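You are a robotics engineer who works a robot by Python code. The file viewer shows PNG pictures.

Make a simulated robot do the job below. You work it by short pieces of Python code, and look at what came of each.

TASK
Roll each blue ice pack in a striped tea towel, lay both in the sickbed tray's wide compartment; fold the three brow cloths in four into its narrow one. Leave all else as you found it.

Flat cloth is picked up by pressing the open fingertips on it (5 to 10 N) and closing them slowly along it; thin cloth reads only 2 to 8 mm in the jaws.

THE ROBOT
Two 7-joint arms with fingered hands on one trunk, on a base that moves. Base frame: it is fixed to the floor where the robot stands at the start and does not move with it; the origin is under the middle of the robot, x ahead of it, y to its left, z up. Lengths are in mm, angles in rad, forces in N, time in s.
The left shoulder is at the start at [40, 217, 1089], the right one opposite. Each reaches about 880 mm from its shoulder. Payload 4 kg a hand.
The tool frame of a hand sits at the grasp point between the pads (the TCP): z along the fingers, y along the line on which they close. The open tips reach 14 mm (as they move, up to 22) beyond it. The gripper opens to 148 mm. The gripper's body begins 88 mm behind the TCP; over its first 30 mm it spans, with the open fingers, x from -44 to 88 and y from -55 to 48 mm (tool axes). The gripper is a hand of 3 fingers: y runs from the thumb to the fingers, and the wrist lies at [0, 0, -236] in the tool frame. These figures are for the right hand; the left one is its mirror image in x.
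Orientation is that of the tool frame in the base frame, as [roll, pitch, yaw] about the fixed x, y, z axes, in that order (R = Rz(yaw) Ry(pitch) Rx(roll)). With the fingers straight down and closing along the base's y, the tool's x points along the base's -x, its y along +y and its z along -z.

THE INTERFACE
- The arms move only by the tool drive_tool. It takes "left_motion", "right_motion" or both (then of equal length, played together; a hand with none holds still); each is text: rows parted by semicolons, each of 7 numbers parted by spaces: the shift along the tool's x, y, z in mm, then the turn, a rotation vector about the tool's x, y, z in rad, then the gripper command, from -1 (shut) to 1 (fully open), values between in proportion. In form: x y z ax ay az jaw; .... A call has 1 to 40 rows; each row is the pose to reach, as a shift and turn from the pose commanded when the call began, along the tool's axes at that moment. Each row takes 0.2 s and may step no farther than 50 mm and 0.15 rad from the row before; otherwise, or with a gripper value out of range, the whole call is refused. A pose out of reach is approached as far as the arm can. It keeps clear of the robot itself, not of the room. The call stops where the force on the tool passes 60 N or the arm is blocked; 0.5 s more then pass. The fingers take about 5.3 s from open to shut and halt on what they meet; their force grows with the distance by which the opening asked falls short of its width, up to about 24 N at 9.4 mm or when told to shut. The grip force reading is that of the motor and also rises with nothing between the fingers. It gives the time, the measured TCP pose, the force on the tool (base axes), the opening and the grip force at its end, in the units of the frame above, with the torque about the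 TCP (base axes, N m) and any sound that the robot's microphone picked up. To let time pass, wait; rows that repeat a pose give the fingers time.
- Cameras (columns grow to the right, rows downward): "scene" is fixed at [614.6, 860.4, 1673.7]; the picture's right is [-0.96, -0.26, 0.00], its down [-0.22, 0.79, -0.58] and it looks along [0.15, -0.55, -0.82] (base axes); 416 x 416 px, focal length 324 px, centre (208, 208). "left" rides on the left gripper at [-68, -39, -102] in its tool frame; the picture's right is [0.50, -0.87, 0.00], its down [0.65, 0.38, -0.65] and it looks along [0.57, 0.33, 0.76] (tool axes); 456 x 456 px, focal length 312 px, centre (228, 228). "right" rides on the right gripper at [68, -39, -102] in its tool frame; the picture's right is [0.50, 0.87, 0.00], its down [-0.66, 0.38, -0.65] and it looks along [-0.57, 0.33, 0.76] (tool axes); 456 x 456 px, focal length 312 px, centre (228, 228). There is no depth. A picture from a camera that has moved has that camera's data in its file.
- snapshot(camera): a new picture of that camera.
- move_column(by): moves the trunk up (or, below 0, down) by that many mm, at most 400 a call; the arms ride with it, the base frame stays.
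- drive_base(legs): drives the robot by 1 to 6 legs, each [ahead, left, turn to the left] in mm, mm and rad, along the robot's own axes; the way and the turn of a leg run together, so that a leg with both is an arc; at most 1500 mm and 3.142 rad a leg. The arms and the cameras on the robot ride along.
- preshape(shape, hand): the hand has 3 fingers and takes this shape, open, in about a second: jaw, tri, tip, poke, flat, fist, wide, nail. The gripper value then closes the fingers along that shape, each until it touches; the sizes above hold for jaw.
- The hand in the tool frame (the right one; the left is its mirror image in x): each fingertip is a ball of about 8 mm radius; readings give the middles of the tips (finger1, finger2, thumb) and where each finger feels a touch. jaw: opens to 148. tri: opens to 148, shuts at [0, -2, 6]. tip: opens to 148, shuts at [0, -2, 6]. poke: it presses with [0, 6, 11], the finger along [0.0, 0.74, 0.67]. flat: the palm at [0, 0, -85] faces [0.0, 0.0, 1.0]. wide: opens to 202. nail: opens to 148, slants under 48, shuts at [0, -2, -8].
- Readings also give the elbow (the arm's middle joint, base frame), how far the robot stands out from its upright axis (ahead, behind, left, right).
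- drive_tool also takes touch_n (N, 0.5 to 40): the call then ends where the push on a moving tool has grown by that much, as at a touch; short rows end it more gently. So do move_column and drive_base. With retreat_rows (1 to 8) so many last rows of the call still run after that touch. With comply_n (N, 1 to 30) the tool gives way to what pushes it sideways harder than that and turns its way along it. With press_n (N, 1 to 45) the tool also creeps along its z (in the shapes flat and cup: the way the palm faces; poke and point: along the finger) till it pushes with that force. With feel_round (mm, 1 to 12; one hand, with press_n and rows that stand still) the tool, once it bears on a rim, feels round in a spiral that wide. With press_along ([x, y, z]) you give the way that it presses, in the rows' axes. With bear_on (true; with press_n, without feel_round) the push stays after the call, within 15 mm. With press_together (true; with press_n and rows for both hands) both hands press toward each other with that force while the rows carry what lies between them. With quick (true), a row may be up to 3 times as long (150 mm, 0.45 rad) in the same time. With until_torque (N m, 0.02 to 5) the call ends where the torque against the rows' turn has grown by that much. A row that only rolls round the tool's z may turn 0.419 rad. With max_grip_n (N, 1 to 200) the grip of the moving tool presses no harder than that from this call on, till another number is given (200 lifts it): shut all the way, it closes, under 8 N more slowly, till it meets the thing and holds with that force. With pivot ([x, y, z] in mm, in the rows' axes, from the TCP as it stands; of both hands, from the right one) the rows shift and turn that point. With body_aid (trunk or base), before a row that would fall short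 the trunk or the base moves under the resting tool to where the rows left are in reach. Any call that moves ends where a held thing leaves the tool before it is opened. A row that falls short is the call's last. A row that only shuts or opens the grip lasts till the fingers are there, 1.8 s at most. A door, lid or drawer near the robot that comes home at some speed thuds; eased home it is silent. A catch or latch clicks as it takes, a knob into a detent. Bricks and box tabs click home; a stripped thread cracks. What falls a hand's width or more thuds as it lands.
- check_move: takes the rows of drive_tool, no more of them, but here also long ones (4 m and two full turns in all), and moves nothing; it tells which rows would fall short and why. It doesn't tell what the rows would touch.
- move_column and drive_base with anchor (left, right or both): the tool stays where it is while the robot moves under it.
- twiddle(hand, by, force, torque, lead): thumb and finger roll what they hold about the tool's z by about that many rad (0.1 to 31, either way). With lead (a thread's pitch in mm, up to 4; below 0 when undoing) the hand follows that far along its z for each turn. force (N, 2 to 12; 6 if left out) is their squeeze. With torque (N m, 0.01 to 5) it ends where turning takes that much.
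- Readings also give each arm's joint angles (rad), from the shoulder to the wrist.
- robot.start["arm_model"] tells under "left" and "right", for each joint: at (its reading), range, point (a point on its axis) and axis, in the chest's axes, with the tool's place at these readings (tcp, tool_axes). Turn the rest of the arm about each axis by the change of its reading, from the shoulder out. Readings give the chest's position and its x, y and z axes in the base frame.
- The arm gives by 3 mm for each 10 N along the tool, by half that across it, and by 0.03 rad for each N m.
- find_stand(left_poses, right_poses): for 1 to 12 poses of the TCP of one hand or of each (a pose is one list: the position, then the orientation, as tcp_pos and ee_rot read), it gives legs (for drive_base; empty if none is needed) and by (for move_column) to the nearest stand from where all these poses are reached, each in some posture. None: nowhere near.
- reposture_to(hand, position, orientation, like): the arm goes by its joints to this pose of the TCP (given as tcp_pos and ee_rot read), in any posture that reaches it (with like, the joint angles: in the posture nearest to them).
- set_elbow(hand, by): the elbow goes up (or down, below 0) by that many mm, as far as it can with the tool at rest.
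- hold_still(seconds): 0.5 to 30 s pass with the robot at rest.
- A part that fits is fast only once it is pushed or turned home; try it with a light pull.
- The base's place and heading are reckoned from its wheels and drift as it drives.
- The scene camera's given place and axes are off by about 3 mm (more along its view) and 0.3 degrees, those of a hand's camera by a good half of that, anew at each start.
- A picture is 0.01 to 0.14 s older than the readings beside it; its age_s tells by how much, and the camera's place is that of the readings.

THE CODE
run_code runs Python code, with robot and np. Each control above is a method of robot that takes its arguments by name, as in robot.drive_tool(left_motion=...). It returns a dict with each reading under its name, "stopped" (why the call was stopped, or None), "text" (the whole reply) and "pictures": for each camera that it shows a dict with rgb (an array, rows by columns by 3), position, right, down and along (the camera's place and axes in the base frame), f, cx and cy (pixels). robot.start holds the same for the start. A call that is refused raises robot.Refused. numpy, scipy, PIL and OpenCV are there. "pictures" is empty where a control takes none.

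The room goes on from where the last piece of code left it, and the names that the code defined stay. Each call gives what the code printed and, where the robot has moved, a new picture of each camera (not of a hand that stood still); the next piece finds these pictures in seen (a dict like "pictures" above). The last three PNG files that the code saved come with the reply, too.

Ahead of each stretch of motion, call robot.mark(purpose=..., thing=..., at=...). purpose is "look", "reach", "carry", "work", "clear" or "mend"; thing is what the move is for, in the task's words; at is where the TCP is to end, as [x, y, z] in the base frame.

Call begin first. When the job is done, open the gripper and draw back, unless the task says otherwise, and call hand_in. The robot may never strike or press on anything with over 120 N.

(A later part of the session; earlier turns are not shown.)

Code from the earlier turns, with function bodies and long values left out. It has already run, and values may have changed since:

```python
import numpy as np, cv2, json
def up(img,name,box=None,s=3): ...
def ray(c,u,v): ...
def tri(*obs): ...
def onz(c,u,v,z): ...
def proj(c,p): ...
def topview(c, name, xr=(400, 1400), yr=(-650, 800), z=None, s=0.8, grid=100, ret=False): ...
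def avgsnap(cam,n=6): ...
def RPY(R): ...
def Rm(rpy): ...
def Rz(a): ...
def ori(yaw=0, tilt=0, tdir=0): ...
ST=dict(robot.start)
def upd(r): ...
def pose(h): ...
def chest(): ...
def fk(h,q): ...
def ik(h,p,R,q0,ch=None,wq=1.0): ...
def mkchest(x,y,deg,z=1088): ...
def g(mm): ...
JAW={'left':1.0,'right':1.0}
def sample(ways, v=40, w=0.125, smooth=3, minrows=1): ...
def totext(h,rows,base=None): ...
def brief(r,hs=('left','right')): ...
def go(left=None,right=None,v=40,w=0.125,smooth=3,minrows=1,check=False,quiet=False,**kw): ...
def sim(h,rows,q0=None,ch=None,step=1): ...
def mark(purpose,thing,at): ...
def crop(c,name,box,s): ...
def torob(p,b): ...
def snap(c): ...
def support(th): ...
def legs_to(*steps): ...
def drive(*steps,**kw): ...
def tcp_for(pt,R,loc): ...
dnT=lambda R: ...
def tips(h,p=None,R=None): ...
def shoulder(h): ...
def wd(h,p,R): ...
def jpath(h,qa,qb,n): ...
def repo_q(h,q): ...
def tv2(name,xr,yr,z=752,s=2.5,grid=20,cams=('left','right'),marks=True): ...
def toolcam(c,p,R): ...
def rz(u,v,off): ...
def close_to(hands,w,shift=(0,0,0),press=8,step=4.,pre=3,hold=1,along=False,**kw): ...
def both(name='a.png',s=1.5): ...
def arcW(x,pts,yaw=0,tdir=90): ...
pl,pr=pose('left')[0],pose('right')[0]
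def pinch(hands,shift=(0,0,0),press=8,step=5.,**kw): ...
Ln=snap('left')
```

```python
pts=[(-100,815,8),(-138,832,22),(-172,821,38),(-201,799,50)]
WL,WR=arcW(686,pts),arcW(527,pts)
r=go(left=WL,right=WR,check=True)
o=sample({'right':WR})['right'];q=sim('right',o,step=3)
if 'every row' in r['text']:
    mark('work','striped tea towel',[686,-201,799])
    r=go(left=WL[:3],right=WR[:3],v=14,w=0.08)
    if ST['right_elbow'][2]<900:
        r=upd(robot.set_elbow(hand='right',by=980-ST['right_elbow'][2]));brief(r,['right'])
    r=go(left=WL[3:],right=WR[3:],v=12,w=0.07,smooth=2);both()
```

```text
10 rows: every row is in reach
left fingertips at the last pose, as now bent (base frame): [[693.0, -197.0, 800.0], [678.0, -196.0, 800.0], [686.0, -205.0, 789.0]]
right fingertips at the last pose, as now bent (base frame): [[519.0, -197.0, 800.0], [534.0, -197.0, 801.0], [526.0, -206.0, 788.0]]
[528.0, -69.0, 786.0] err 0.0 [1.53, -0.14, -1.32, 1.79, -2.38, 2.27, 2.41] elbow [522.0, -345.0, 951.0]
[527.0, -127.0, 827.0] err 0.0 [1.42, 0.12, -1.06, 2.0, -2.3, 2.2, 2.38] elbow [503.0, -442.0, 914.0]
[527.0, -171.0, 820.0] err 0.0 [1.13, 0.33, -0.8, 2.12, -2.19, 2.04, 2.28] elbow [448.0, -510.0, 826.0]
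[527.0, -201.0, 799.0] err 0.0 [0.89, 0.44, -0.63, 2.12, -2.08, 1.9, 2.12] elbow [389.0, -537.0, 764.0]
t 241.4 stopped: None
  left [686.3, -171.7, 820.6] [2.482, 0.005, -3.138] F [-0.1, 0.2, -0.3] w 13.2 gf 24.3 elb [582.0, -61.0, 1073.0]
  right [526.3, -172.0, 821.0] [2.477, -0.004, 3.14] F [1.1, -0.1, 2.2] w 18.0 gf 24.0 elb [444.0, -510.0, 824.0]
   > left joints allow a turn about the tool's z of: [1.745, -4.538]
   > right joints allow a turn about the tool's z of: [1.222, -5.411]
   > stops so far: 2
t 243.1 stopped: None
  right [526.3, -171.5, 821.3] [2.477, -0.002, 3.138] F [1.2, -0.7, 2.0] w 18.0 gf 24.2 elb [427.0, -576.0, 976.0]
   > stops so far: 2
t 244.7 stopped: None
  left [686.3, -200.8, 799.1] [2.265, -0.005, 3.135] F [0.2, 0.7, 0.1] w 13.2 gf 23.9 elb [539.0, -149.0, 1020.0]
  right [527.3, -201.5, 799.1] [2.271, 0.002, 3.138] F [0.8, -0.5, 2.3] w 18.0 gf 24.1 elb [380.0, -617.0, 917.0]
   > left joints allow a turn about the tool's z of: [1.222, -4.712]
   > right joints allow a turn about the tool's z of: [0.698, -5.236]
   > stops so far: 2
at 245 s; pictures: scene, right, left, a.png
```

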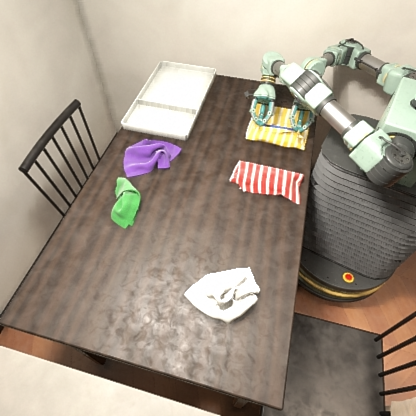

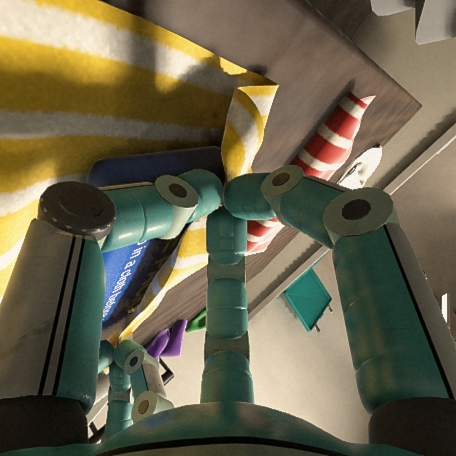

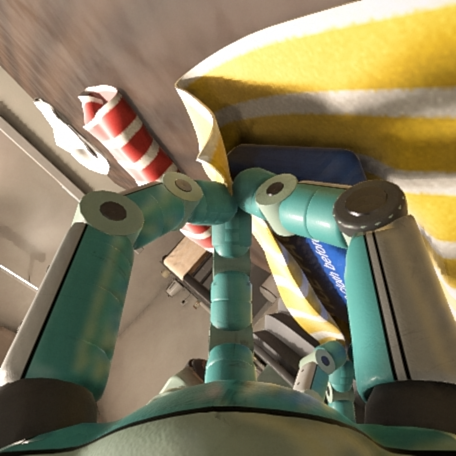

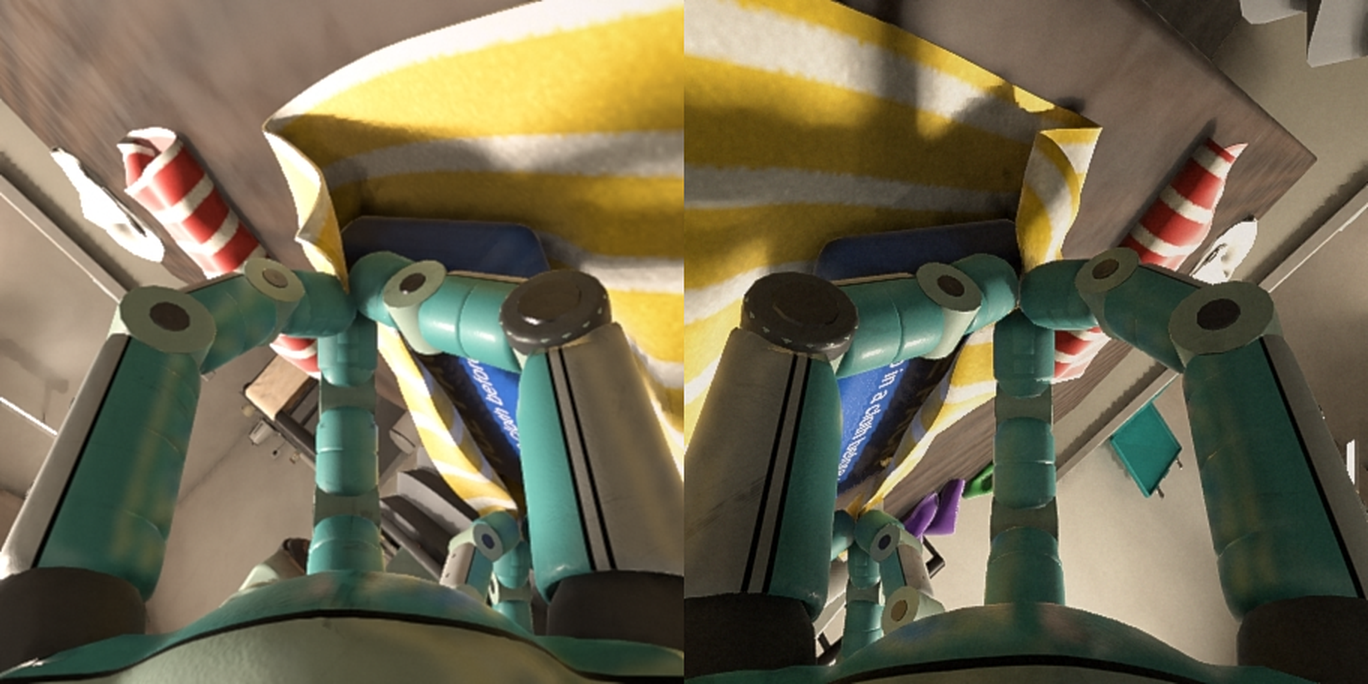

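```python
def predict(h,W,**kw):
    o=sample({h:W},**kw)[h];q=np.array(ST[h+'_joint angles']);E=[];er=0
    for p,R,_ in o:
        q,e,pts=ik(h,p,R,q);E.append(pts[3]);er=max(er,e)
    E=np.array(E);print(h,'elbow end',E[-1].round(),'min z',E[E[:,2].argmin()].round(),'min y',E[E[:,1].argmin()].round(),'max y',E[:,1].max().round(),'err',round(er,1),'q',q.round(2).tolist());return E
R50=ori(0,50,90)
mark('clear','striped tea towel',[686,-290,830])
r=go(left=[([686,-208,805],R50,g(30))],right=[([527,-208,805],R50,g(30))],minrows=7,smooth=1,quiet=True)
WL=[([686,-232,818],ori(-10,36,90),g(48)),([684,-290,830],ori(-45,0,90))];WR=[([527,-232,818],ori(10,36,90),g(48)),([529,-290,830],ori(45,0,90))]
E=predict('right',WR);predict('left',WL)
if E[:,1].min()>-625 and E[:,2].min()>880:
    r=go(left=WL,right=WR,v=14,w=0.1)
    tv2('a.png',(460,760),(-440,-100),z=753,s=1.6,cams=('left','right','scene'))
```

```text
right elbow end [ 422. -547. 1093.] min z [ 380. -620.  923.] min y [ 380. -620.  923.] max y -547.0 err 0.0 q [1.99, 0.47, -1.73, 2.06, -1.75, 1.73, 1.53]
left elbow end [ 612.  -27. 1005.] min z [ 612.  -27. 1005.] min y [ 543. -147. 1018.] max y -27.0 err 3.2 q [1.68, 0.03, -1.38, 1.17, -2.35, 2.24, -1.75]
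t 250.3 stopped: None
  left [683.1, -291.2, 828.5] [3.136, -0.005, 2.361] F [0.2, 0.6, -0.1] w 46.9 gf 0.1 elb [609.0, -23.0, 1026.0]
  right [529.3, -290.1, 829.5] [3.136, -0.003, -2.363] F [0.1, 0.1, 0.0] w 46.9 gf 0.1 elb [421.0, -546.0, 1091.0]
   > left joints allow a turn about the tool's z of: [1.396, -4.887]
   > right joints allow a turn about the tool's z of: [2.094, -4.538]
   > stops so far: 2
at 250 s; pictures: scene, right, left, a.png
```

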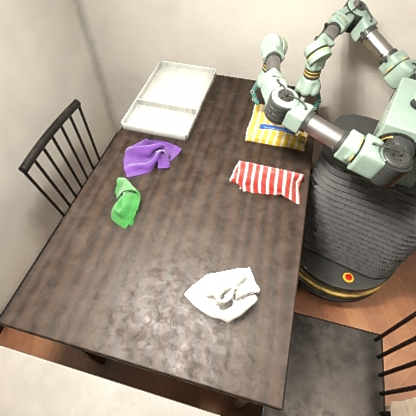

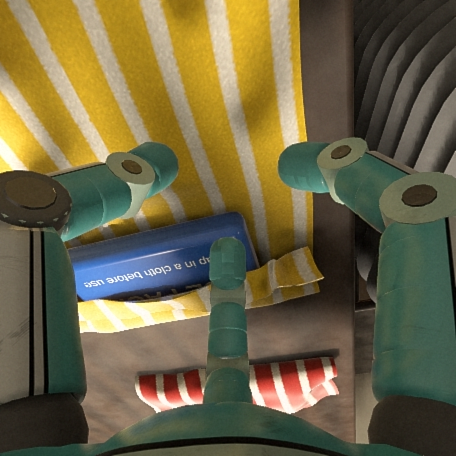

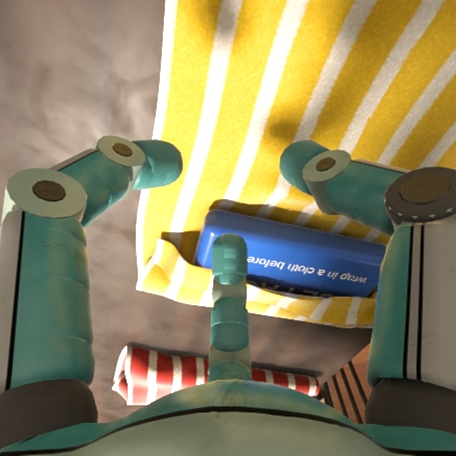

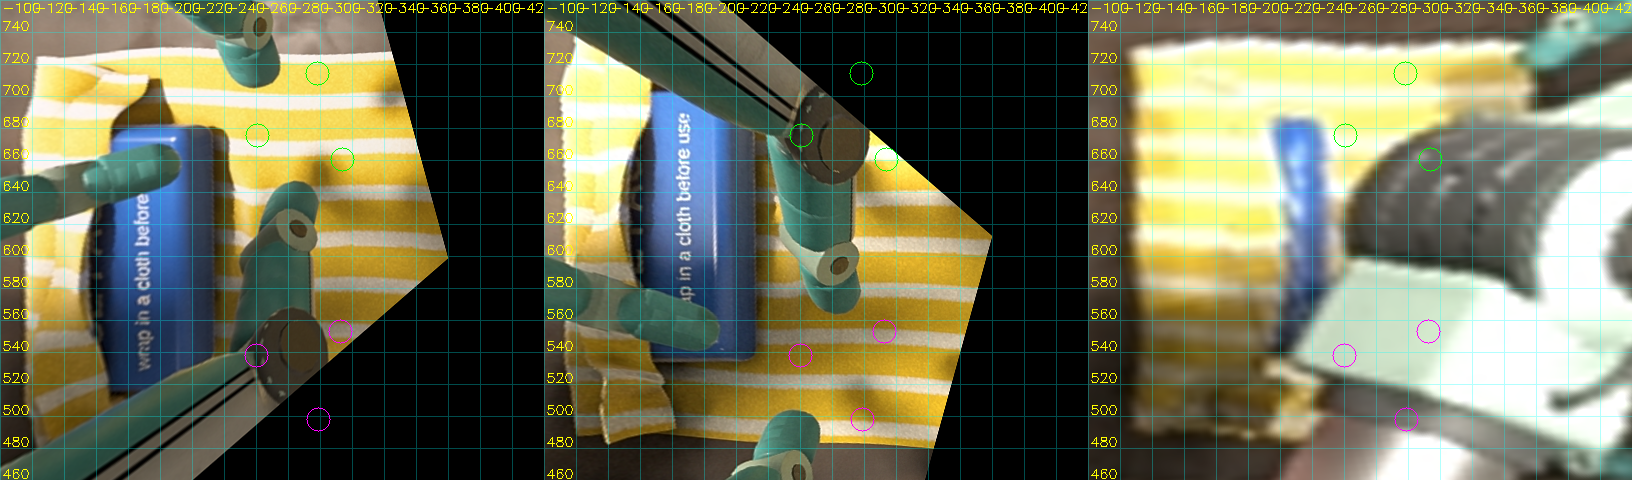

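```python
WL=[([677,-365,815],ori(-60)),([675,-393,790],ori(-60))];WR=[([529,-365,815],ori(60)),([527,-393,790],ori(60))]
E=predict('right',WR);predict('left',WL);r=go(left=WL,right=WR,check=True)
if E[:,1].min()>-630 and 'every row' in r['text']:
    mark('reach','striped tea towel',[675,-393,790])
    r=go(left=WL,right=WR,v=18,w=0.1)
    tv2('a.png',(460,760),(-460,-220),z=753,s=2.2,cams=('left','right'))
```

```text
right elbow end [ 363. -616. 1063.] min z [ 363. -616. 1063.] min y [ 363. -616. 1063.] max y -553.0 err 0.0 q [1.97, 0.73, -1.86, 2.09, -1.84, 1.69, 1.05]
left elbow end [ 547. -146. 1002.] min z [ 547. -146. 1002.] min y [ 547. -146. 1002.] max y -33.0 err 0.0 q [1.7, -0.35, -1.57, 0.59, -2.14, 2.02, -2.09]
6 rows: every row is in reach
left fingertips at the last pose, as now bent (base frame): [[702.0, -409.0, 785.0], [675.0, -362.0, 784.0], [647.0, -409.0, 785.0]]
right fingertips at the last pose, as now bent (base frame): [[499.0, -409.0, 784.0], [527.0, -361.0, 784.0], [555.0, -409.0, 784.0]]
t 252.6 stopped: None
  left [675.1, -393.2, 790.5] [3.14, 0.002, 2.087] F [-0.4, 0.5, 0.4] w 46.9 gf 0.0 elb [550.0, -139.0, 1007.0]
  right [526.8, -393.1, 789.6] [-3.141, 0.0, -2.091] F [0.4, 0.6, 0.1] w 46.9 gf 0.0 elb [360.0, -614.0, 1067.0]
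   > left joints allow a turn about the tool's z of: [0.873, -5.236]
   > right joints allow a turn about the tool's z of: [2.618, -4.014]
   > stops so far: 2
at 253 s; pictures: scene, right, left, a.png
```

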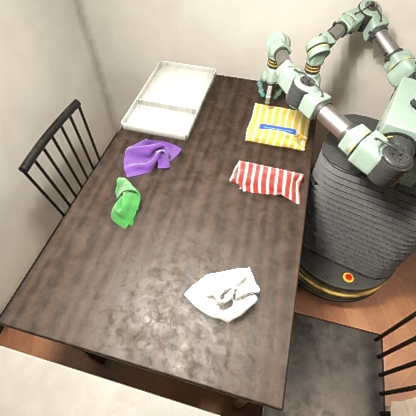

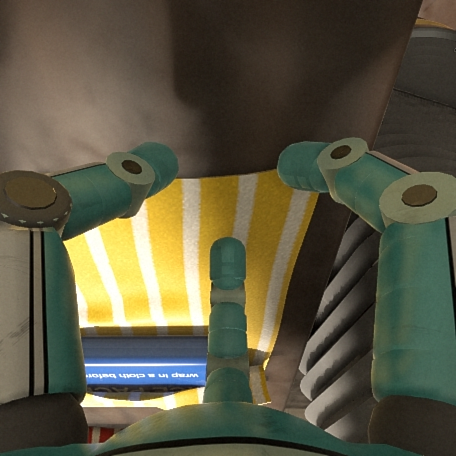

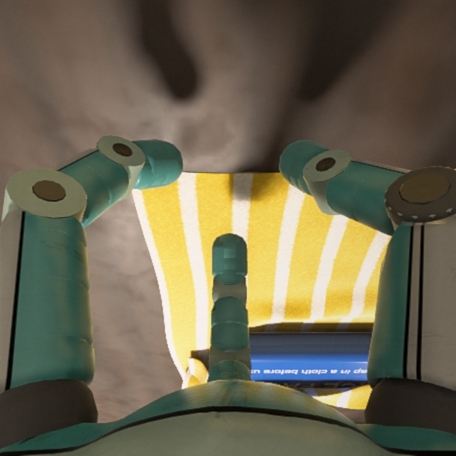

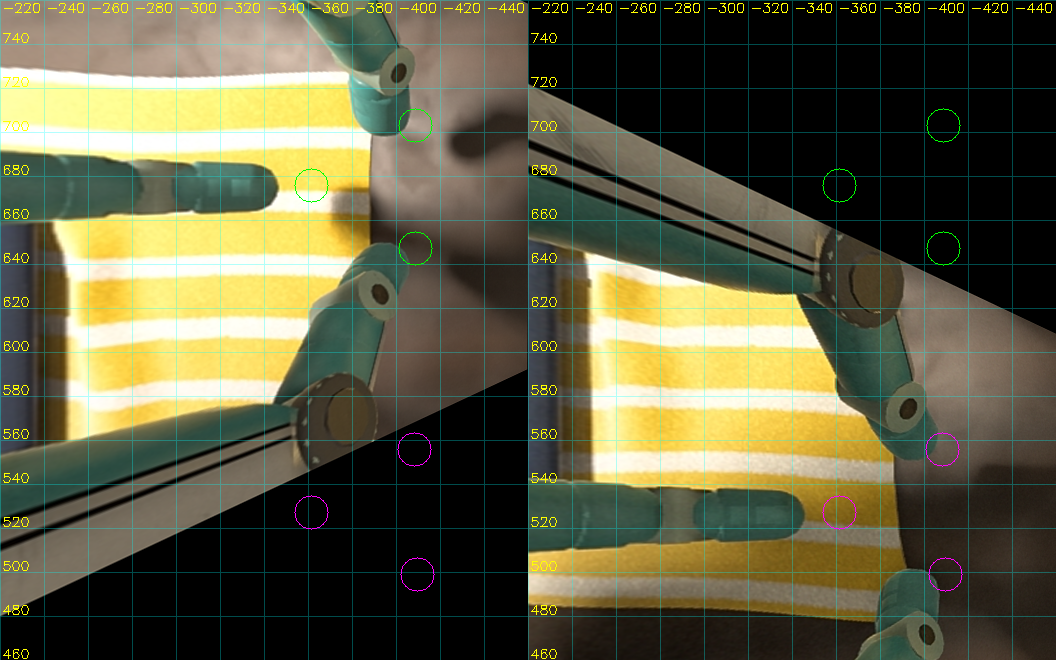

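```python
RL,RR=ori(-60),ori(60)
r=go(left=[([674,-398,768],RL)],right=[([527,-398,768],RR)],v=8,smooth=2,quiet=True)
mark('work','striped tea towel',[674,-370,795])
r=pinch(['left','right'],shift=[0,20,-1]);both()
if min(ST['left_gripper_force'],ST['right_gripper_force'])>15:
    pl,pr=pose('left')[0],pose('right')[0]
    r=go(left=[(pl+[0,8,30],RL)],right=[(pr+[0,8,30],RR)],v=9,smooth=2)
```

```text
t 257.7 stopped: None
  left [675.7, -378.1, 768.3] [3.136, 0.009, 2.098] F [2.9, -1.3, 12.6] w 1.1 gf 0.0 elb [570.0, -115.0, 994.0]
  right [527.9, -378.7, 767.3] [-3.135, 0.0, -2.093] F [0.6, -3.9, 11.8] w 0.0 gf 0.1 elb [376.0, -608.0, 1053.0]
   > left_touch: [[-2.4, 3.2, 13.6], -, -]
   > right_touch: [[4.5, 0.4, 13.9], -, -]
   > left joints allow a turn about the tool's z of: [1.047, -5.236]
   > right joints allow a turn about the tool's z of: [2.443, -4.189]
   > stops so far: 2
tips [[[-6.1, 1.4, 7.3], [5.7, -0.2, 6.9], [0.3, -15.3, 5.9]], [[6.8, -1.5, 8.1], [-5.3, 0.9, 7.4], [-0.3, -12.7, 7.0]]]
at 258 s; pictures: scene, right, left, a.png
```

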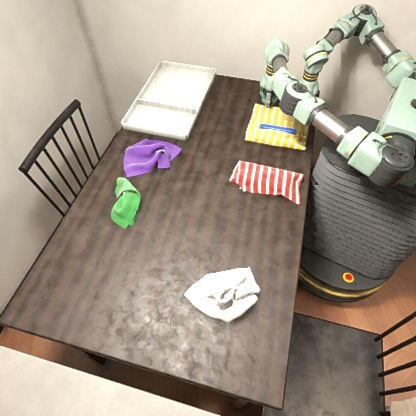

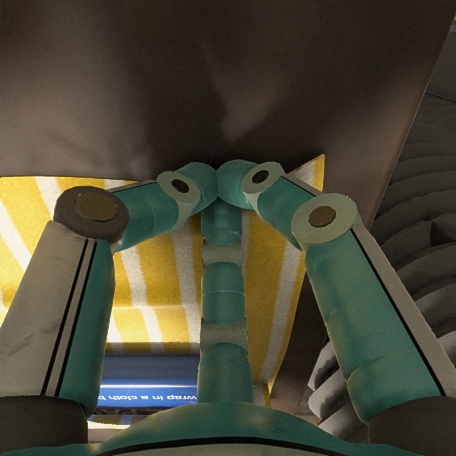

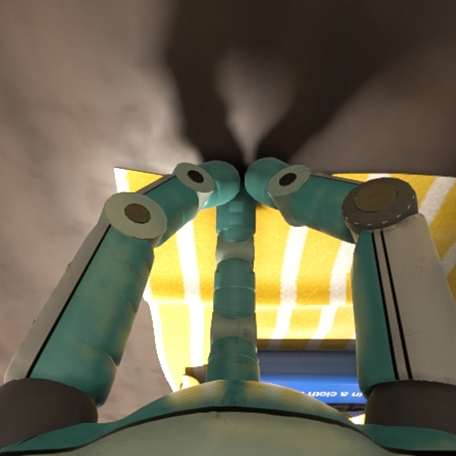

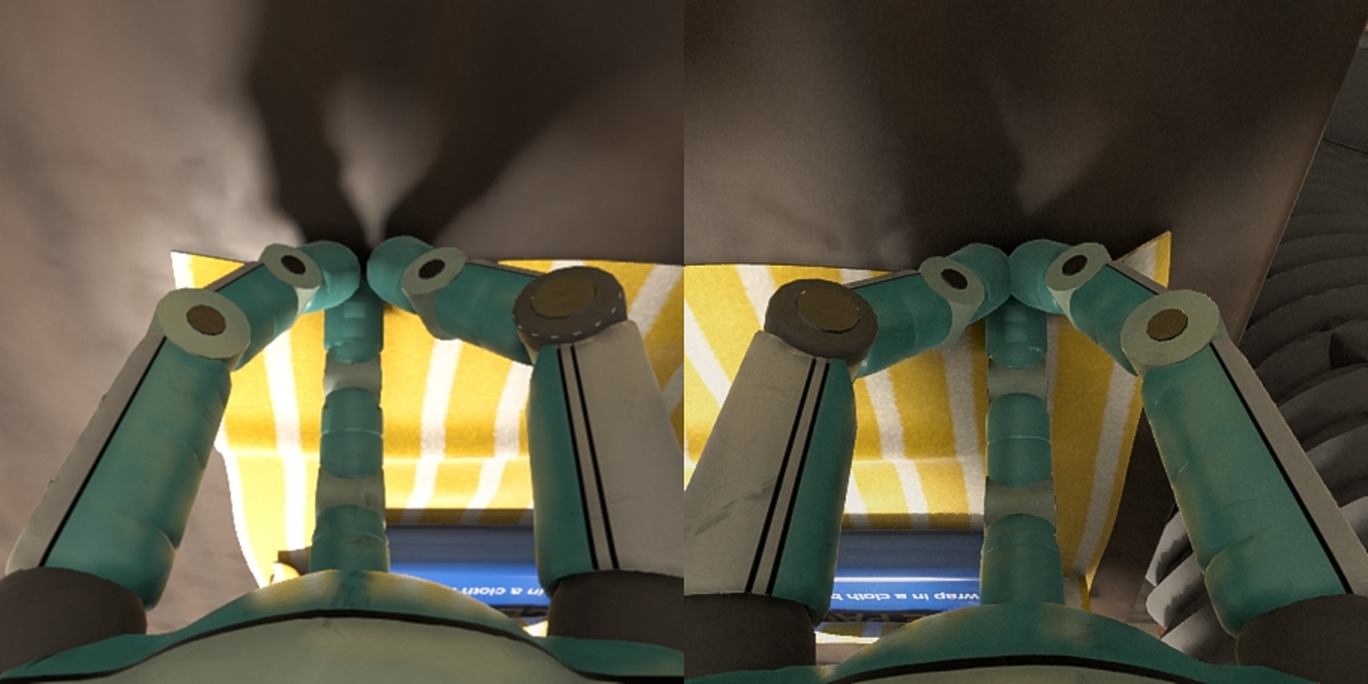

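```python
mark('mend','striped tea towel',[674,-372,766])
r=go(left=[([674,-379,785],RL)],right=[([527,-379,785],RR)],v=9,smooth=1);both('b.png')
if max(ST['left_gripper_force'],ST['right_gripper_force'])<15:
    r=go(left=[([674,-379,785],RL,g(70))],right=[([527,-379,785],RR,g(70))],minrows=12,smooth=1,quiet=True)
tv2('a.png',(460,760),(-460,-220),z=753,s=2.2,cams=('left','right'))
```

```text
t 258.7 stopped: None
  left [672.0, -379.6, 778.7] [-3.133, -0.005, 2.098] F [-0.2, 0.5, 0.1] w 0.0 gf 5.0 elb [566.0, -118.0, 1001.0]
  right [526.5, -378.4, 780.1] [3.135, 0.002, -2.093] F [0.4, 0.0, -0.4] w 0.0 gf 15.4 elb [372.0, -608.0, 1060.0]
   > left joints allow a turn about the tool's z of: [1.047, -5.236]
   > right joints allow a turn about the tool's z of: [2.618, -4.014]
   > stops so far: 2
at 259 s; pictures: scene, right, left, b.png, a.png
```

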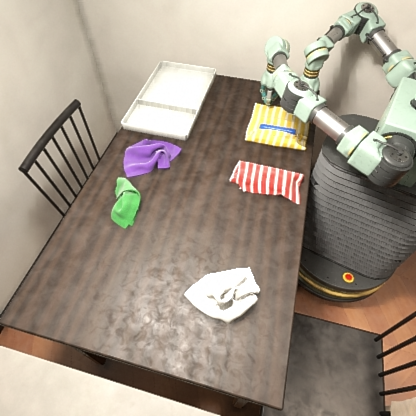

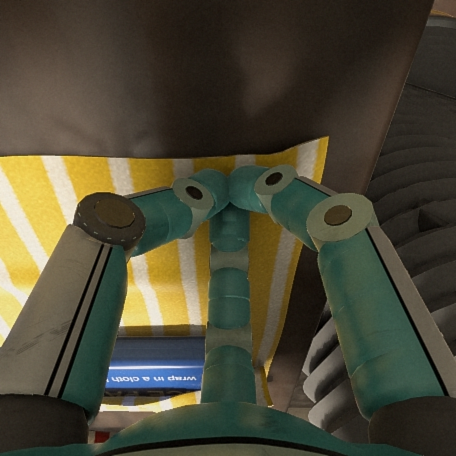

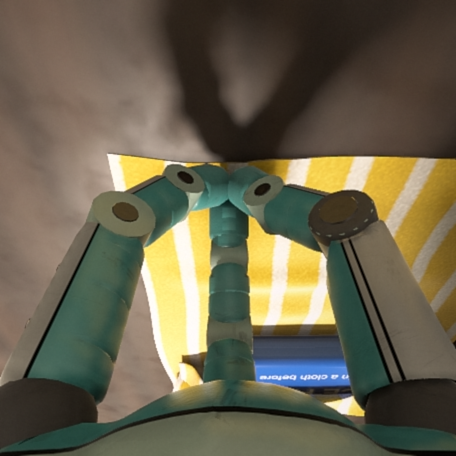

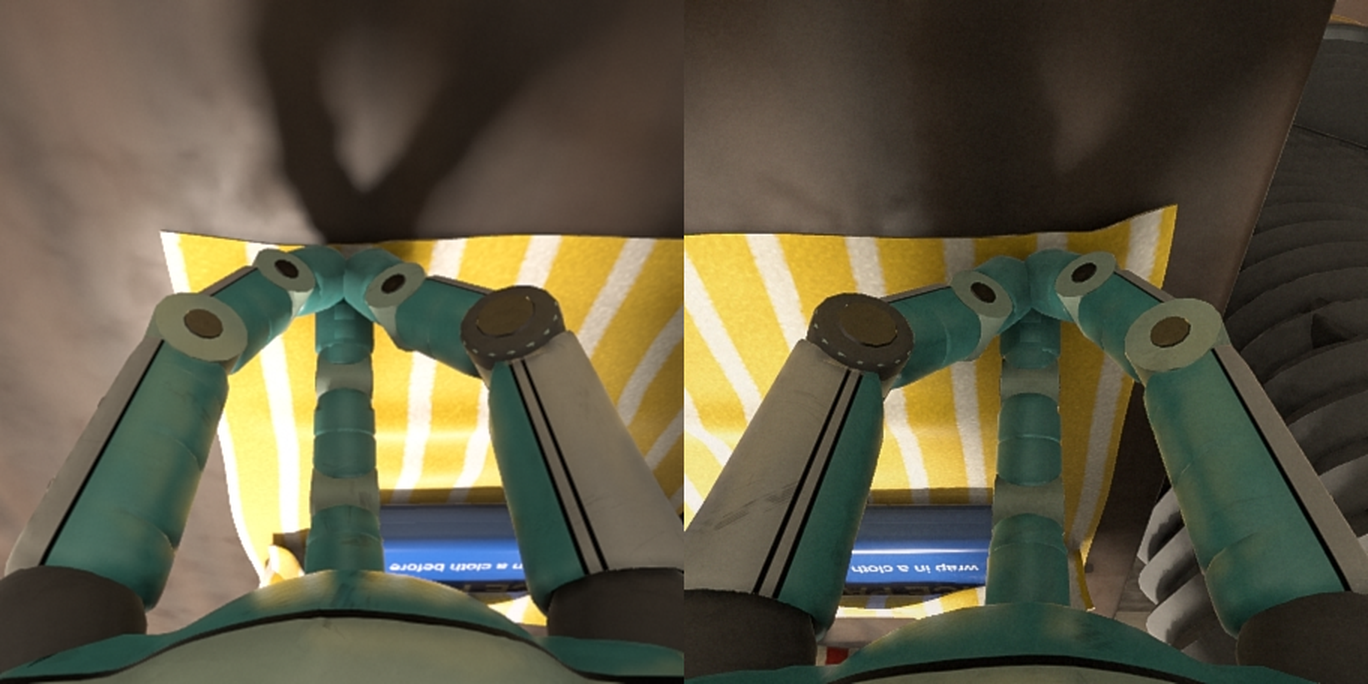

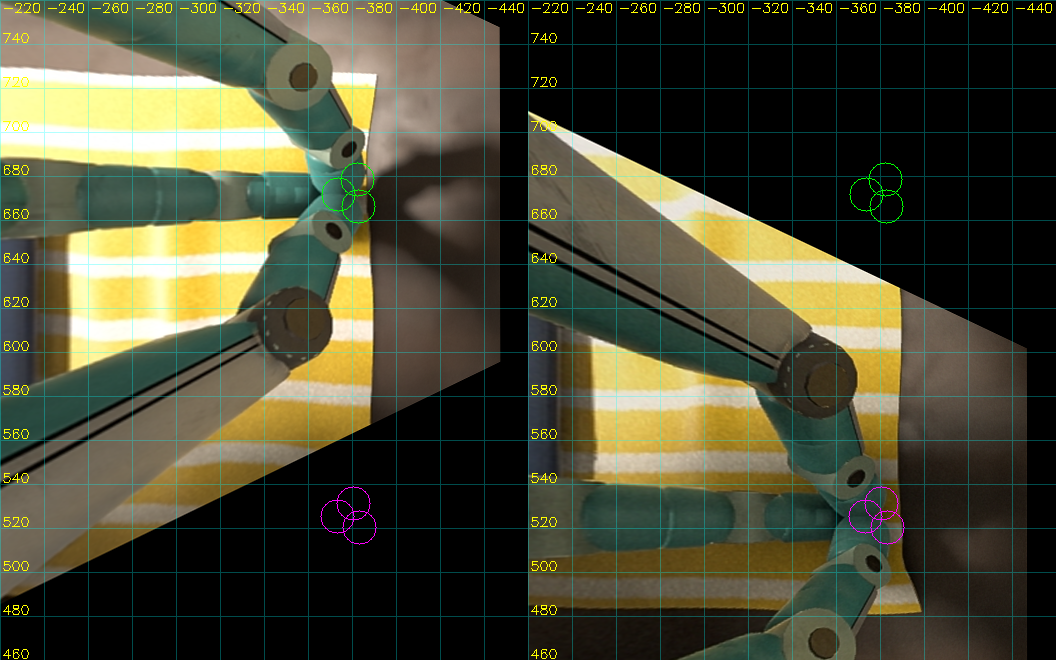

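```python
r=go(left=[([675,-388,783],RL,g(70))],right=[([527,-388,783],RR,g(70))],minrows=12,smooth=1,quiet=True)
r=go(left=[([675,-388,768],RL)],right=[([527,-388,768],RR)],v=7,smooth=2,quiet=True)
r=pinch(['left','right'],shift=[0,8,-1],step=4.);both()
if min(ST['left_width'],ST['right_width'])>8:
    mark('work','striped tea towel',[675,-372,792])
    pl,pr=pose('left')[0],pose('right')[0]
    r=go(left=[(pl+[0,8,30],RL)],right=[(pr+[0,8,30],RR)],v=9,smooth=2)
    tv2('b.png',(460,760),(-420,-120),z=753,s=1.7,cams=('left','right','scene'))
```

```text
t 268.0 stopped: stopped in row 7 (left hand): the held thing left the tool; the commanded pose is now the measured one
  left [674.7, -386.4, 766.0] [-3.142, 0.003, 2.098] F [0.6, 0.1, 5.4] w 55.9 gf 0.1 elb [560.0, -128.0, 993.0]
  right [527.2, -386.1, 765.2] [-3.135, 0.005, -2.093] F [-1.4, 0.7, 9.4] w 53.7 gf 0.0 elb [370.0, -614.0, 1050.0]
   > left_touch: [[-29.5, 18.3, 14.3], -, [-0.1, -40.6, 14.4]]
   > right_touch: [[28.4, 18.7, 15.1], -, [2.5, -39.7, 15.6]]
   > left joints allow a turn about the tool's z of: [1.047, -5.236]
   > right joints allow a turn about the tool's z of: [2.618, -4.189]
   > stops so far: 2
   > stopped in row 7 (left hand): the held thing left the tool; the commanded pose is now the measured one
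t 270.2 stopped: stopped in row 6 (left hand): the held thing left the tool; the commanded pose is now the measured one
  left [675.5, -386.0, 765.3] [3.14, 0.005, 2.098] F [0.5, 0.1, 10.0] w 33.2 gf 0.0 elb [561.0, -127.0, 993.0]
  right [527.8, -386.4, 763.8] [-3.136, 0.003, -2.093] F [0.1, -0.2, 4.0] w 31.5 gf 0.4 elb [370.0, -613.0, 1049.0]
   > left_touch: [[-18.3, 12.6, 13.8], -, [1.5, -25.4, 13.2]]
   > right_touch: [[13.9, 10.4, 14.0], -, [1.1, -24.3, 14.1]]
   > left joints allow a turn about the tool's z of: [1.047, -5.236]
   > right joints allow a turn about the tool's z of: [2.618, -4.189]
   > stops so far: 2
   > stopped in row 6 (left hand): the held thing left the tool; the commanded pose is now the measured one
t 271.3 stopped: stopped in row 1 (left hand): the held thing left the tool; the commanded pose is now the measured one
  left [674.3, -387.0, 765.2] [3.14, 0.003, 2.098] F [0.9, 0.6, 5.5] w 29.7 gf 0.1 elb [561.0, -127.0, 993.0]
  right [528.8, -386.5, 763.9] [-3.136, 0.003, -2.093] F [0.0, 0.4, 4.4] w 27.5 gf 0.1 elb [371.0, -613.0, 1049.0]
   > left_touch: [[-18.3, 9.9, 14.6], -, [-0.6, -23.2, 13.9]]
   > right_touch: [[13.4, 8.8, 12.9], -, [1.6, -21.5, 14.7]]
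   > left joints allow a turn about the tool's z of: [1.047, -5.236]
   > right joints allow a turn about the tool's z of: [2.618, -4.189]
   > stops so far: 2
   > stopped in row 1 (left hand): the held thing left the tool; the commanded pose is now the measured one
t 274.2 stopped: stopped in row 3 (left hand): the held thing left the tool; the commanded pose is now the measured one
  left [675.3, -387.4, 766.2] [3.14, 0.003, 2.098] F [0.7, -0.1, 9.0] w 21.3 gf 0.1 elb [559.0, -129.0, 994.0]
  right [529.0, -385.6, 763.5] [-3.135, 0.007, -2.093] F [0.2, 0.2, 3.7] w 14.5 gf 1.9 elb [371.0, -613.0, 1049.0]
   > left_touch: [[-16.5, 9.1, 15.4], -, [-0.1, -21.4, 15.3]]
   > right_touch: [[5.6, 6.1, 13.1], -, [2.3, -14.2, 12.3]]
   > left joints allow a turn about the tool's z of: [1.047, -5.236]
   > right joints allow a turn about the tool's z of: [2.443, -4.189]
   > stops so far: 2
   > stopped in row 3 (left hand): the held thing left the tool; the commanded pose is now the measured one
t 275.3 stopped: stopped in row 1 (left hand): the held thing left the tool; the commanded pose is now the measured one
  left [674.6, -387.2, 766.0] [3.14, 0.003, 2.098] F [1.0, -0.9, 6.4] w 18.0 gf 0.0 elb [560.0, -128.0, 994.0]
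  right [529.4, -385.3, 763.5] [-3.135, 0.007, -2.093] F [-0.5, 0.9, 2.6] w 11.0 gf 5.3 elb [371.0, -613.0, 1049.0]
   > left_touch: [-, -, [0.0, -18.7, 14.6]]
   > left joints allow a turn about the tool's z of: [1.047, -5.236]
   > right joints allow a turn about the tool's z of: [2.443, -4.189]
   > stops so far: 2
   > stopped in row 1 (left hand): the held thing left the tool; the commanded pose is now the measured one
tips [[[-13.4, 8.1, 6.7], [13.2, 7.9, 4.8], [0.5, -18.0, 5.8]], [[7.9, 4.1, 3.9], [-8.6, 3.0, 4.0], [-0.3, -11.5, 4.2]]]
t 277.0 stopped: None
  left [674.9, -379.4, 793.7] [3.14, 0.002, 2.098] F [0.4, 0.1, -0.1] w 0.0 gf 3.0 elb [564.0, -119.0, 1013.0]
  right [529.8, -377.5, 792.9] [-3.142, 0.0, -2.093] F [0.3, -0.2, -0.7] w 9.7 gf 24.0 elb [372.0, -606.0, 1066.0]
   > left joints allow a turn about the tool's z of: [1.047, -5.236]
   > right joints allow a turn about the tool's z of: [2.618, -4.014]
   > stops so far: 2
at 277 s; pictures: scene, right, left, a.png, b.png
```

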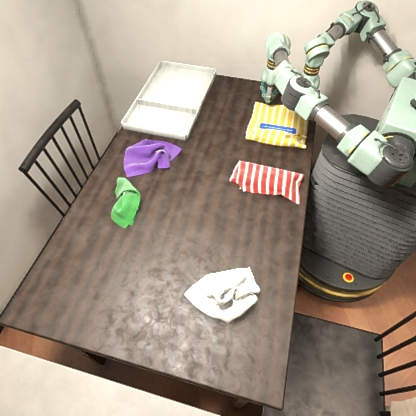

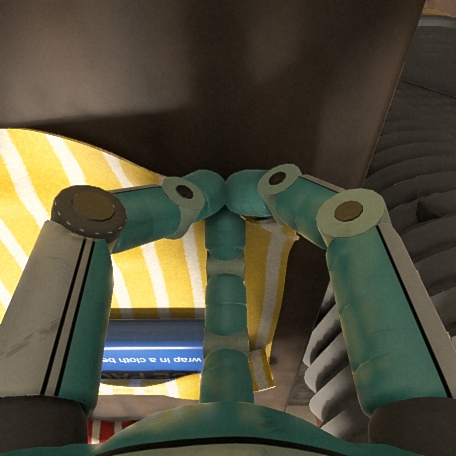

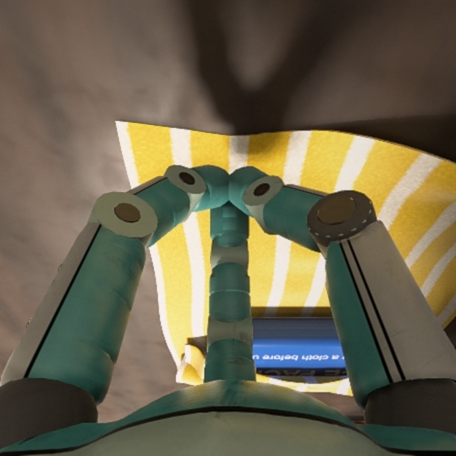

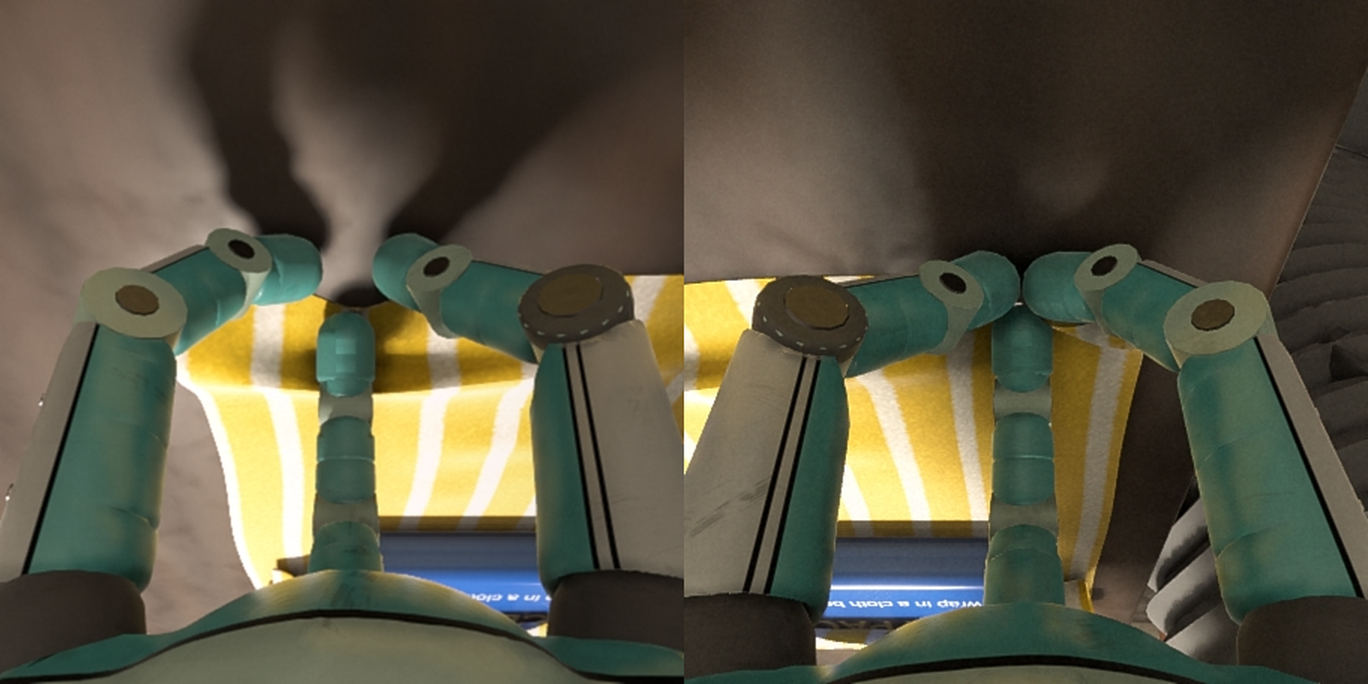

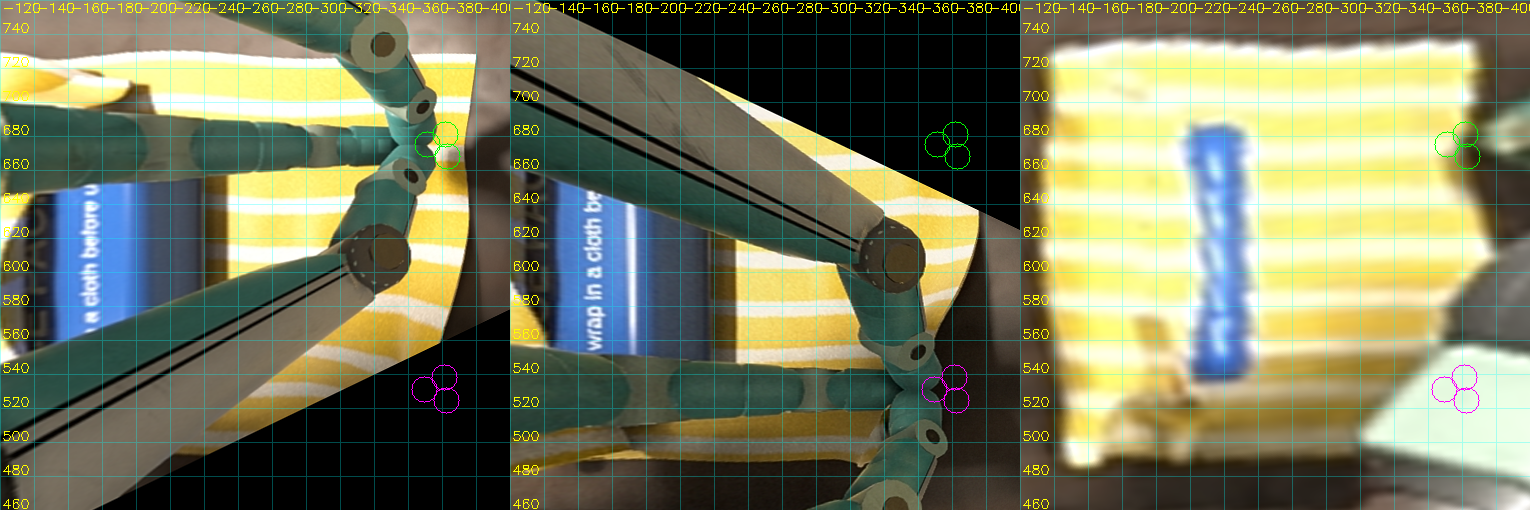

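```python
def pinch(hands,press=8,step=5.,along=False):
    rows={h:[(*pose(h),JAW[h])]*4 for h in hands};kw={'press_along':dnT(pose(hands[0])[1])} if along else {}
    r=upd(robot.drive_tool(**{h+'_motion':totext(h,rows[h]) for h in hands},press_n=press,max_grip_n=200,**kw))
    print('pressed',[(ST[h+'_tcp_pos'],ST[h+'_wrist_force']) for h in hands],r['stopped'])
    for k in range(4):
        n=max(1,int(np.ceil(max((JAW[h]+1)*74 for h in hands)/step)))
        txt={h+'_motion':'; '.join('0 0 0 0 0 0 %.4f'%(JAW[h]+(-1-JAW[h])*min(i,n)/n) for i in range(1,n+4)) for h in hands}
        r=upd(robot.drive_tool(**txt))
        if not r['stopped']: break
        print('  ',r['stopped'])
        for h in hands: JAW[h]=g(max(0,ST[h+'_width']-3)) if ST[h+'_gripper_force']<10 else -1
    for h in hands: JAW[h]=-1
    brief(r,hands);print('tips',[ST[h+'_fingertips'] for h in hands]);return r
mark('mend','striped tea towel',[688,-386,766])
W=[([688,-386,786],RL,g(66))];r=go(left=W+[([688,-386,766],RL)],check=True)
r=go(left=W,minrows=12,smooth=1,quiet=True)
r=go(left=[([688,-386,768],RL)],v=7,smooth=2,quiet=True)
r=pinch(['left']);both()
```

```text
3 rows: every row is in reach
left fingertips at the last pose, as now bent (base frame): [[694.0, -389.0, 758.0], [688.0, -377.0, 758.0], [682.0, -389.0, 759.0]]
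pressed [([687.7, -385.5, 765.7], [0.9, 0.1, 8.6])] None
   stopped in row 3 (left hand): the held thing left the tool; the commanded pose is now the measured one
   stopped in row 10 (left hand): the held thing left the tool; the commanded pose is now the measured one
   stopped in row 3 (left hand): the held thing left the tool; the commanded pose is now the measured one
t 291.9 stopped: None
  left [687.4, -387.1, 768.7] [-3.138, -0.003, 2.096] F [0.1, -0.7, 3.2] w 0.0 gf 23.9 elb [551.0, -140.0, 996.0]
   > left joints allow a turn about the tool's z of: [0.873, -5.236]
   > stops so far: 2
tips [[[-5.1, 3.3, 7.8], [5.1, 2.3, 7.2], [0.3, -5.7, 7.2]]]
at 292 s; pictures: scene, left, a.png
```

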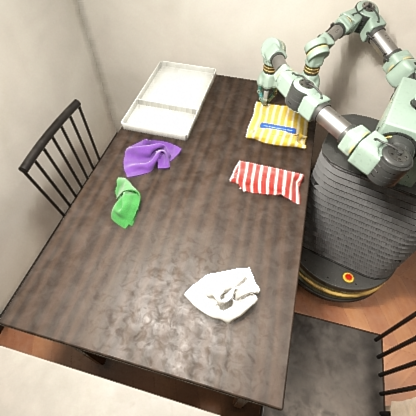

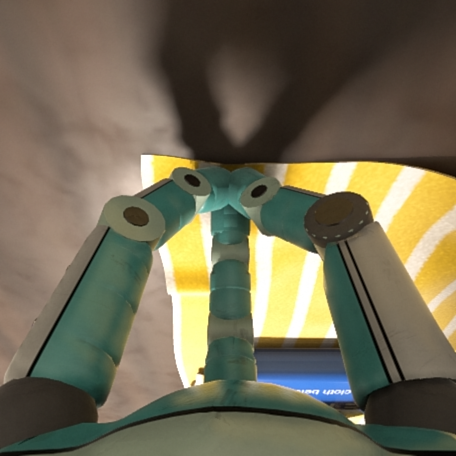

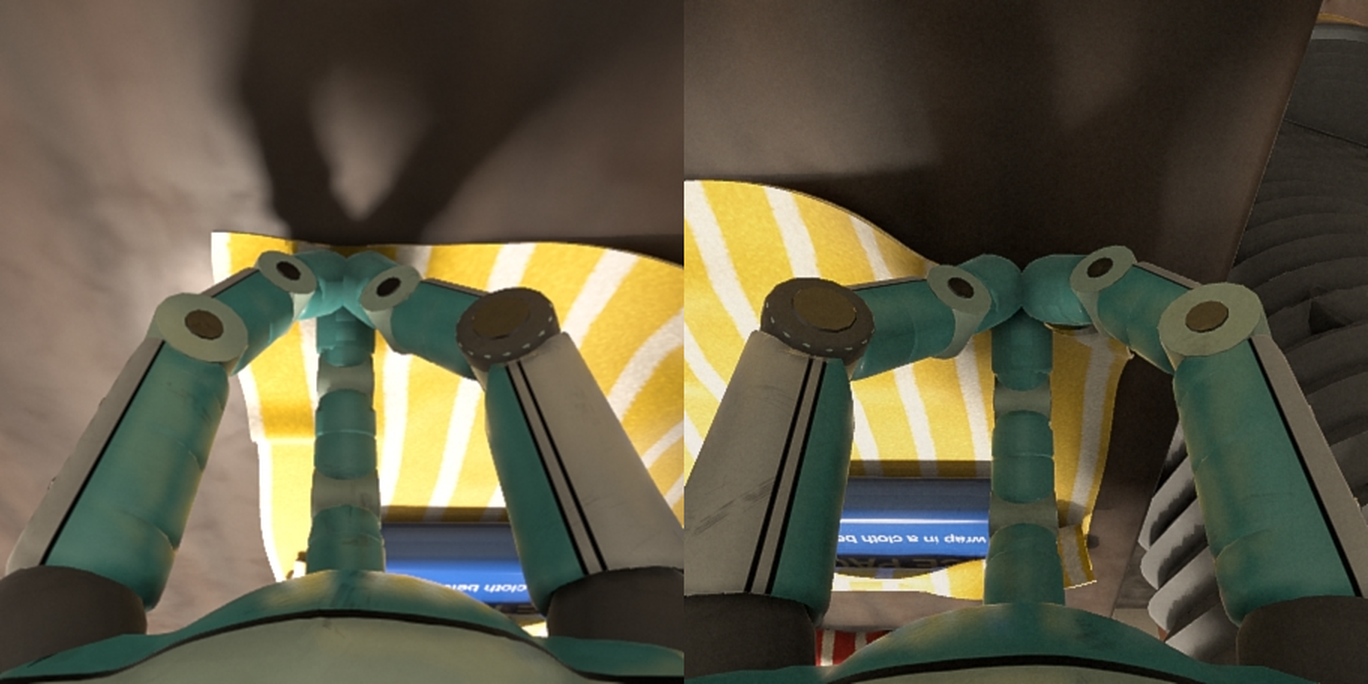

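```python
def pinch(hands,press=8,along=False,shift=(0,0,0),direct=True):
    kw={'press_along':dnT(pose(hands[0])[1])} if along else {}
    pre=4
    for k in range(6):
        rows={}
        n=int(np.ceil(max(ST[h+'_width'] for h in hands)/5.5))+2
        for h in hands:
            p,R=pose(h);s=np.array(shift[h] if isinstance(shift,dict) else shift,float)*(k==0)
            rows[h]=[(p,R,JAW[h])]*pre+[(p+s*i/n,R,-1) for i in range(1,n+1)]
        r=upd(robot.drive_tool(**{h+'_motion':totext(h,rows[h]) for h in hands},press_n=press,max_grip_n=200,**kw))
        for h in hands: JAW[h]=-1
        if not r['stopped']: break
        print('  ',r['stopped'][:70],[ST[h+'_width'] for h in hands]);pre=0
    brief(r,hands);print('tips',[ST[h+'_fingertips'] for h in hands]);return r
mark('mend','striped tea towel',[684,-372,766])
r=go(left=[([686,-382,783],RL,g(72)),([684,-374,783],RL)],minrows=13,smooth=1,quiet=True)
Ln=snap('left');topview(Ln,'b.png',xr=(600,760),yr=(-440,-280),z=753,s=3,grid=20)
r=go(left=[([684,-374,768],RL)],v=7,smooth=2,quiet=True)
r=pinch(['left']);both()
```

```text
t 304.4 stopped: None
  left [682.4, -374.8, 762.3] [3.14, 0.004, 2.089] F [-2.7, 0.2, 8.0] w 0.0 gf 24.0 elb [569.0, -115.0, 994.0]
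   > left_touch: [-, -, [0.3, 2.3, 11.3]]
   > left joints allow a turn about the tool's z of: [1.047, -5.236]
   > stops so far: 2
tips [[[24.1, -12.9, -14.2], [9.5, 10.6, 2.2], [0.1, 0.0, 3.3]]]
at 304 s; pictures: scene, left, b.png, a.png
```

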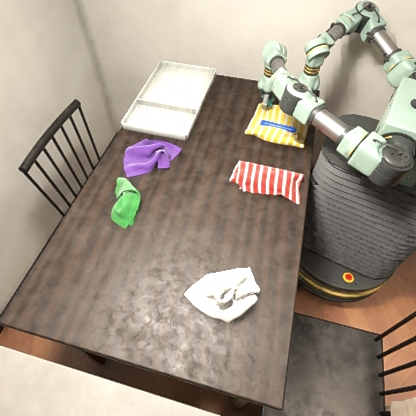

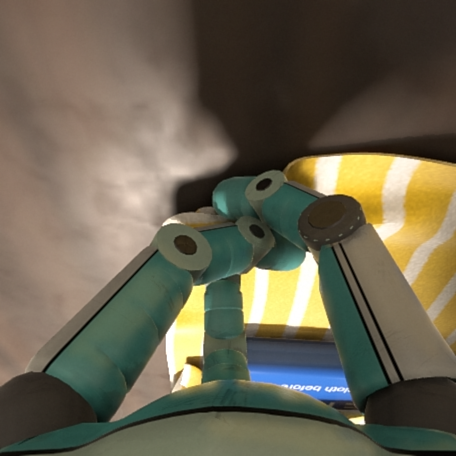

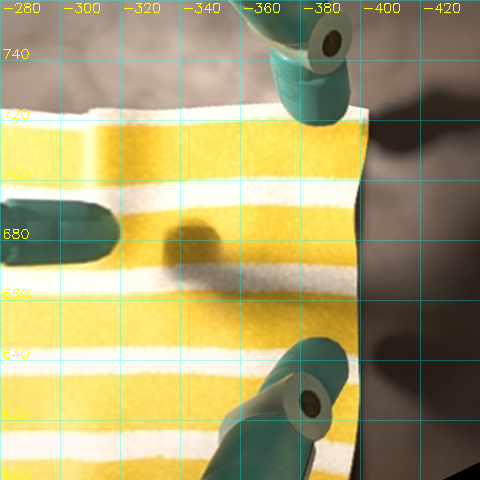

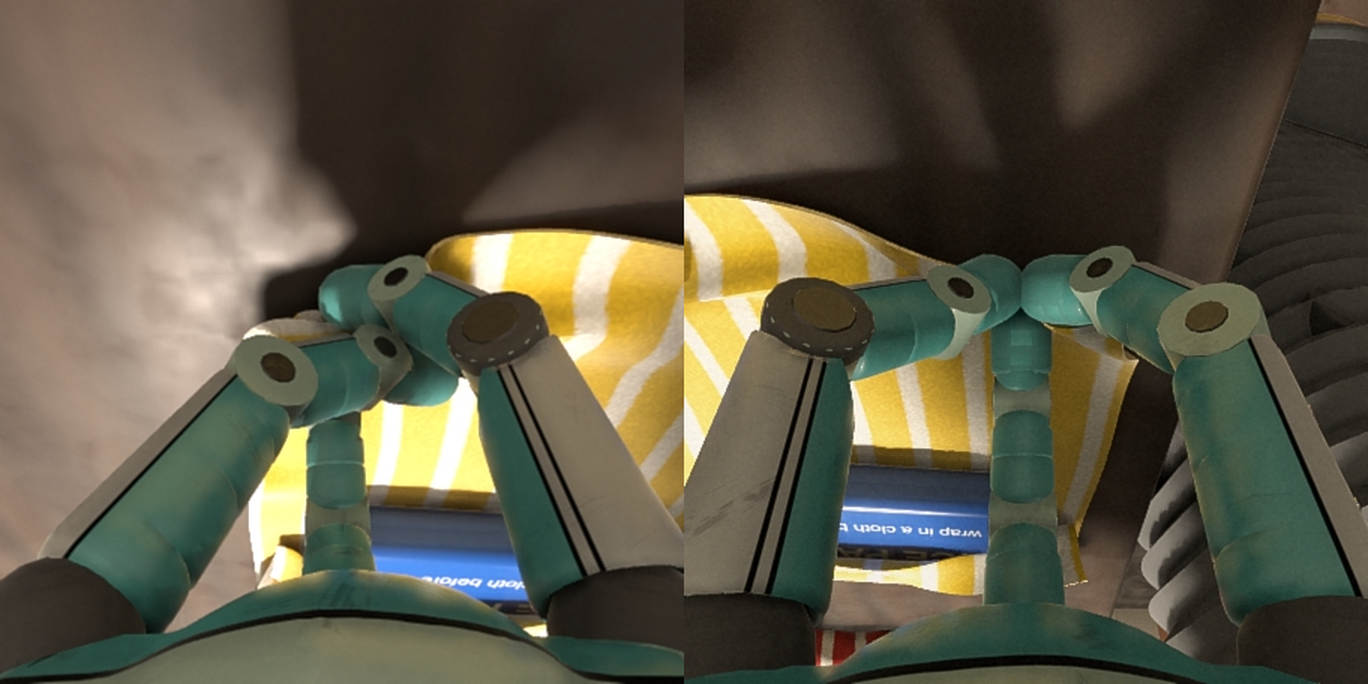

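```python
mark('work','striped tea towel',[680,-366,793])
r=go(left=[([680,-366,797],RL)],v=9,smooth=2);both();print(ST['left_fingertips'])
tv2('b.png',(460,760),(-420,-120),z=753,s=1.7,cams=('left','right','scene'))
```

```text
t 306.6 stopped: None
  left [681.9, -365.9, 793.2] [3.14, -0.002, 2.098] F [-0.2, 0.4, -0.3] w 0.0 gf 24.5 elb [573.0, -105.0, 1016.0]
   > left joints allow a turn about the tool's z of: [1.047, -5.236]
   > stops so far: 2
[[24.1, -12.9, -14.2], [9.5, 10.6, 2.2], [0.1, 0.0, 3.3]]
at 307 s; pictures: scene, left, a.png, b.png
```

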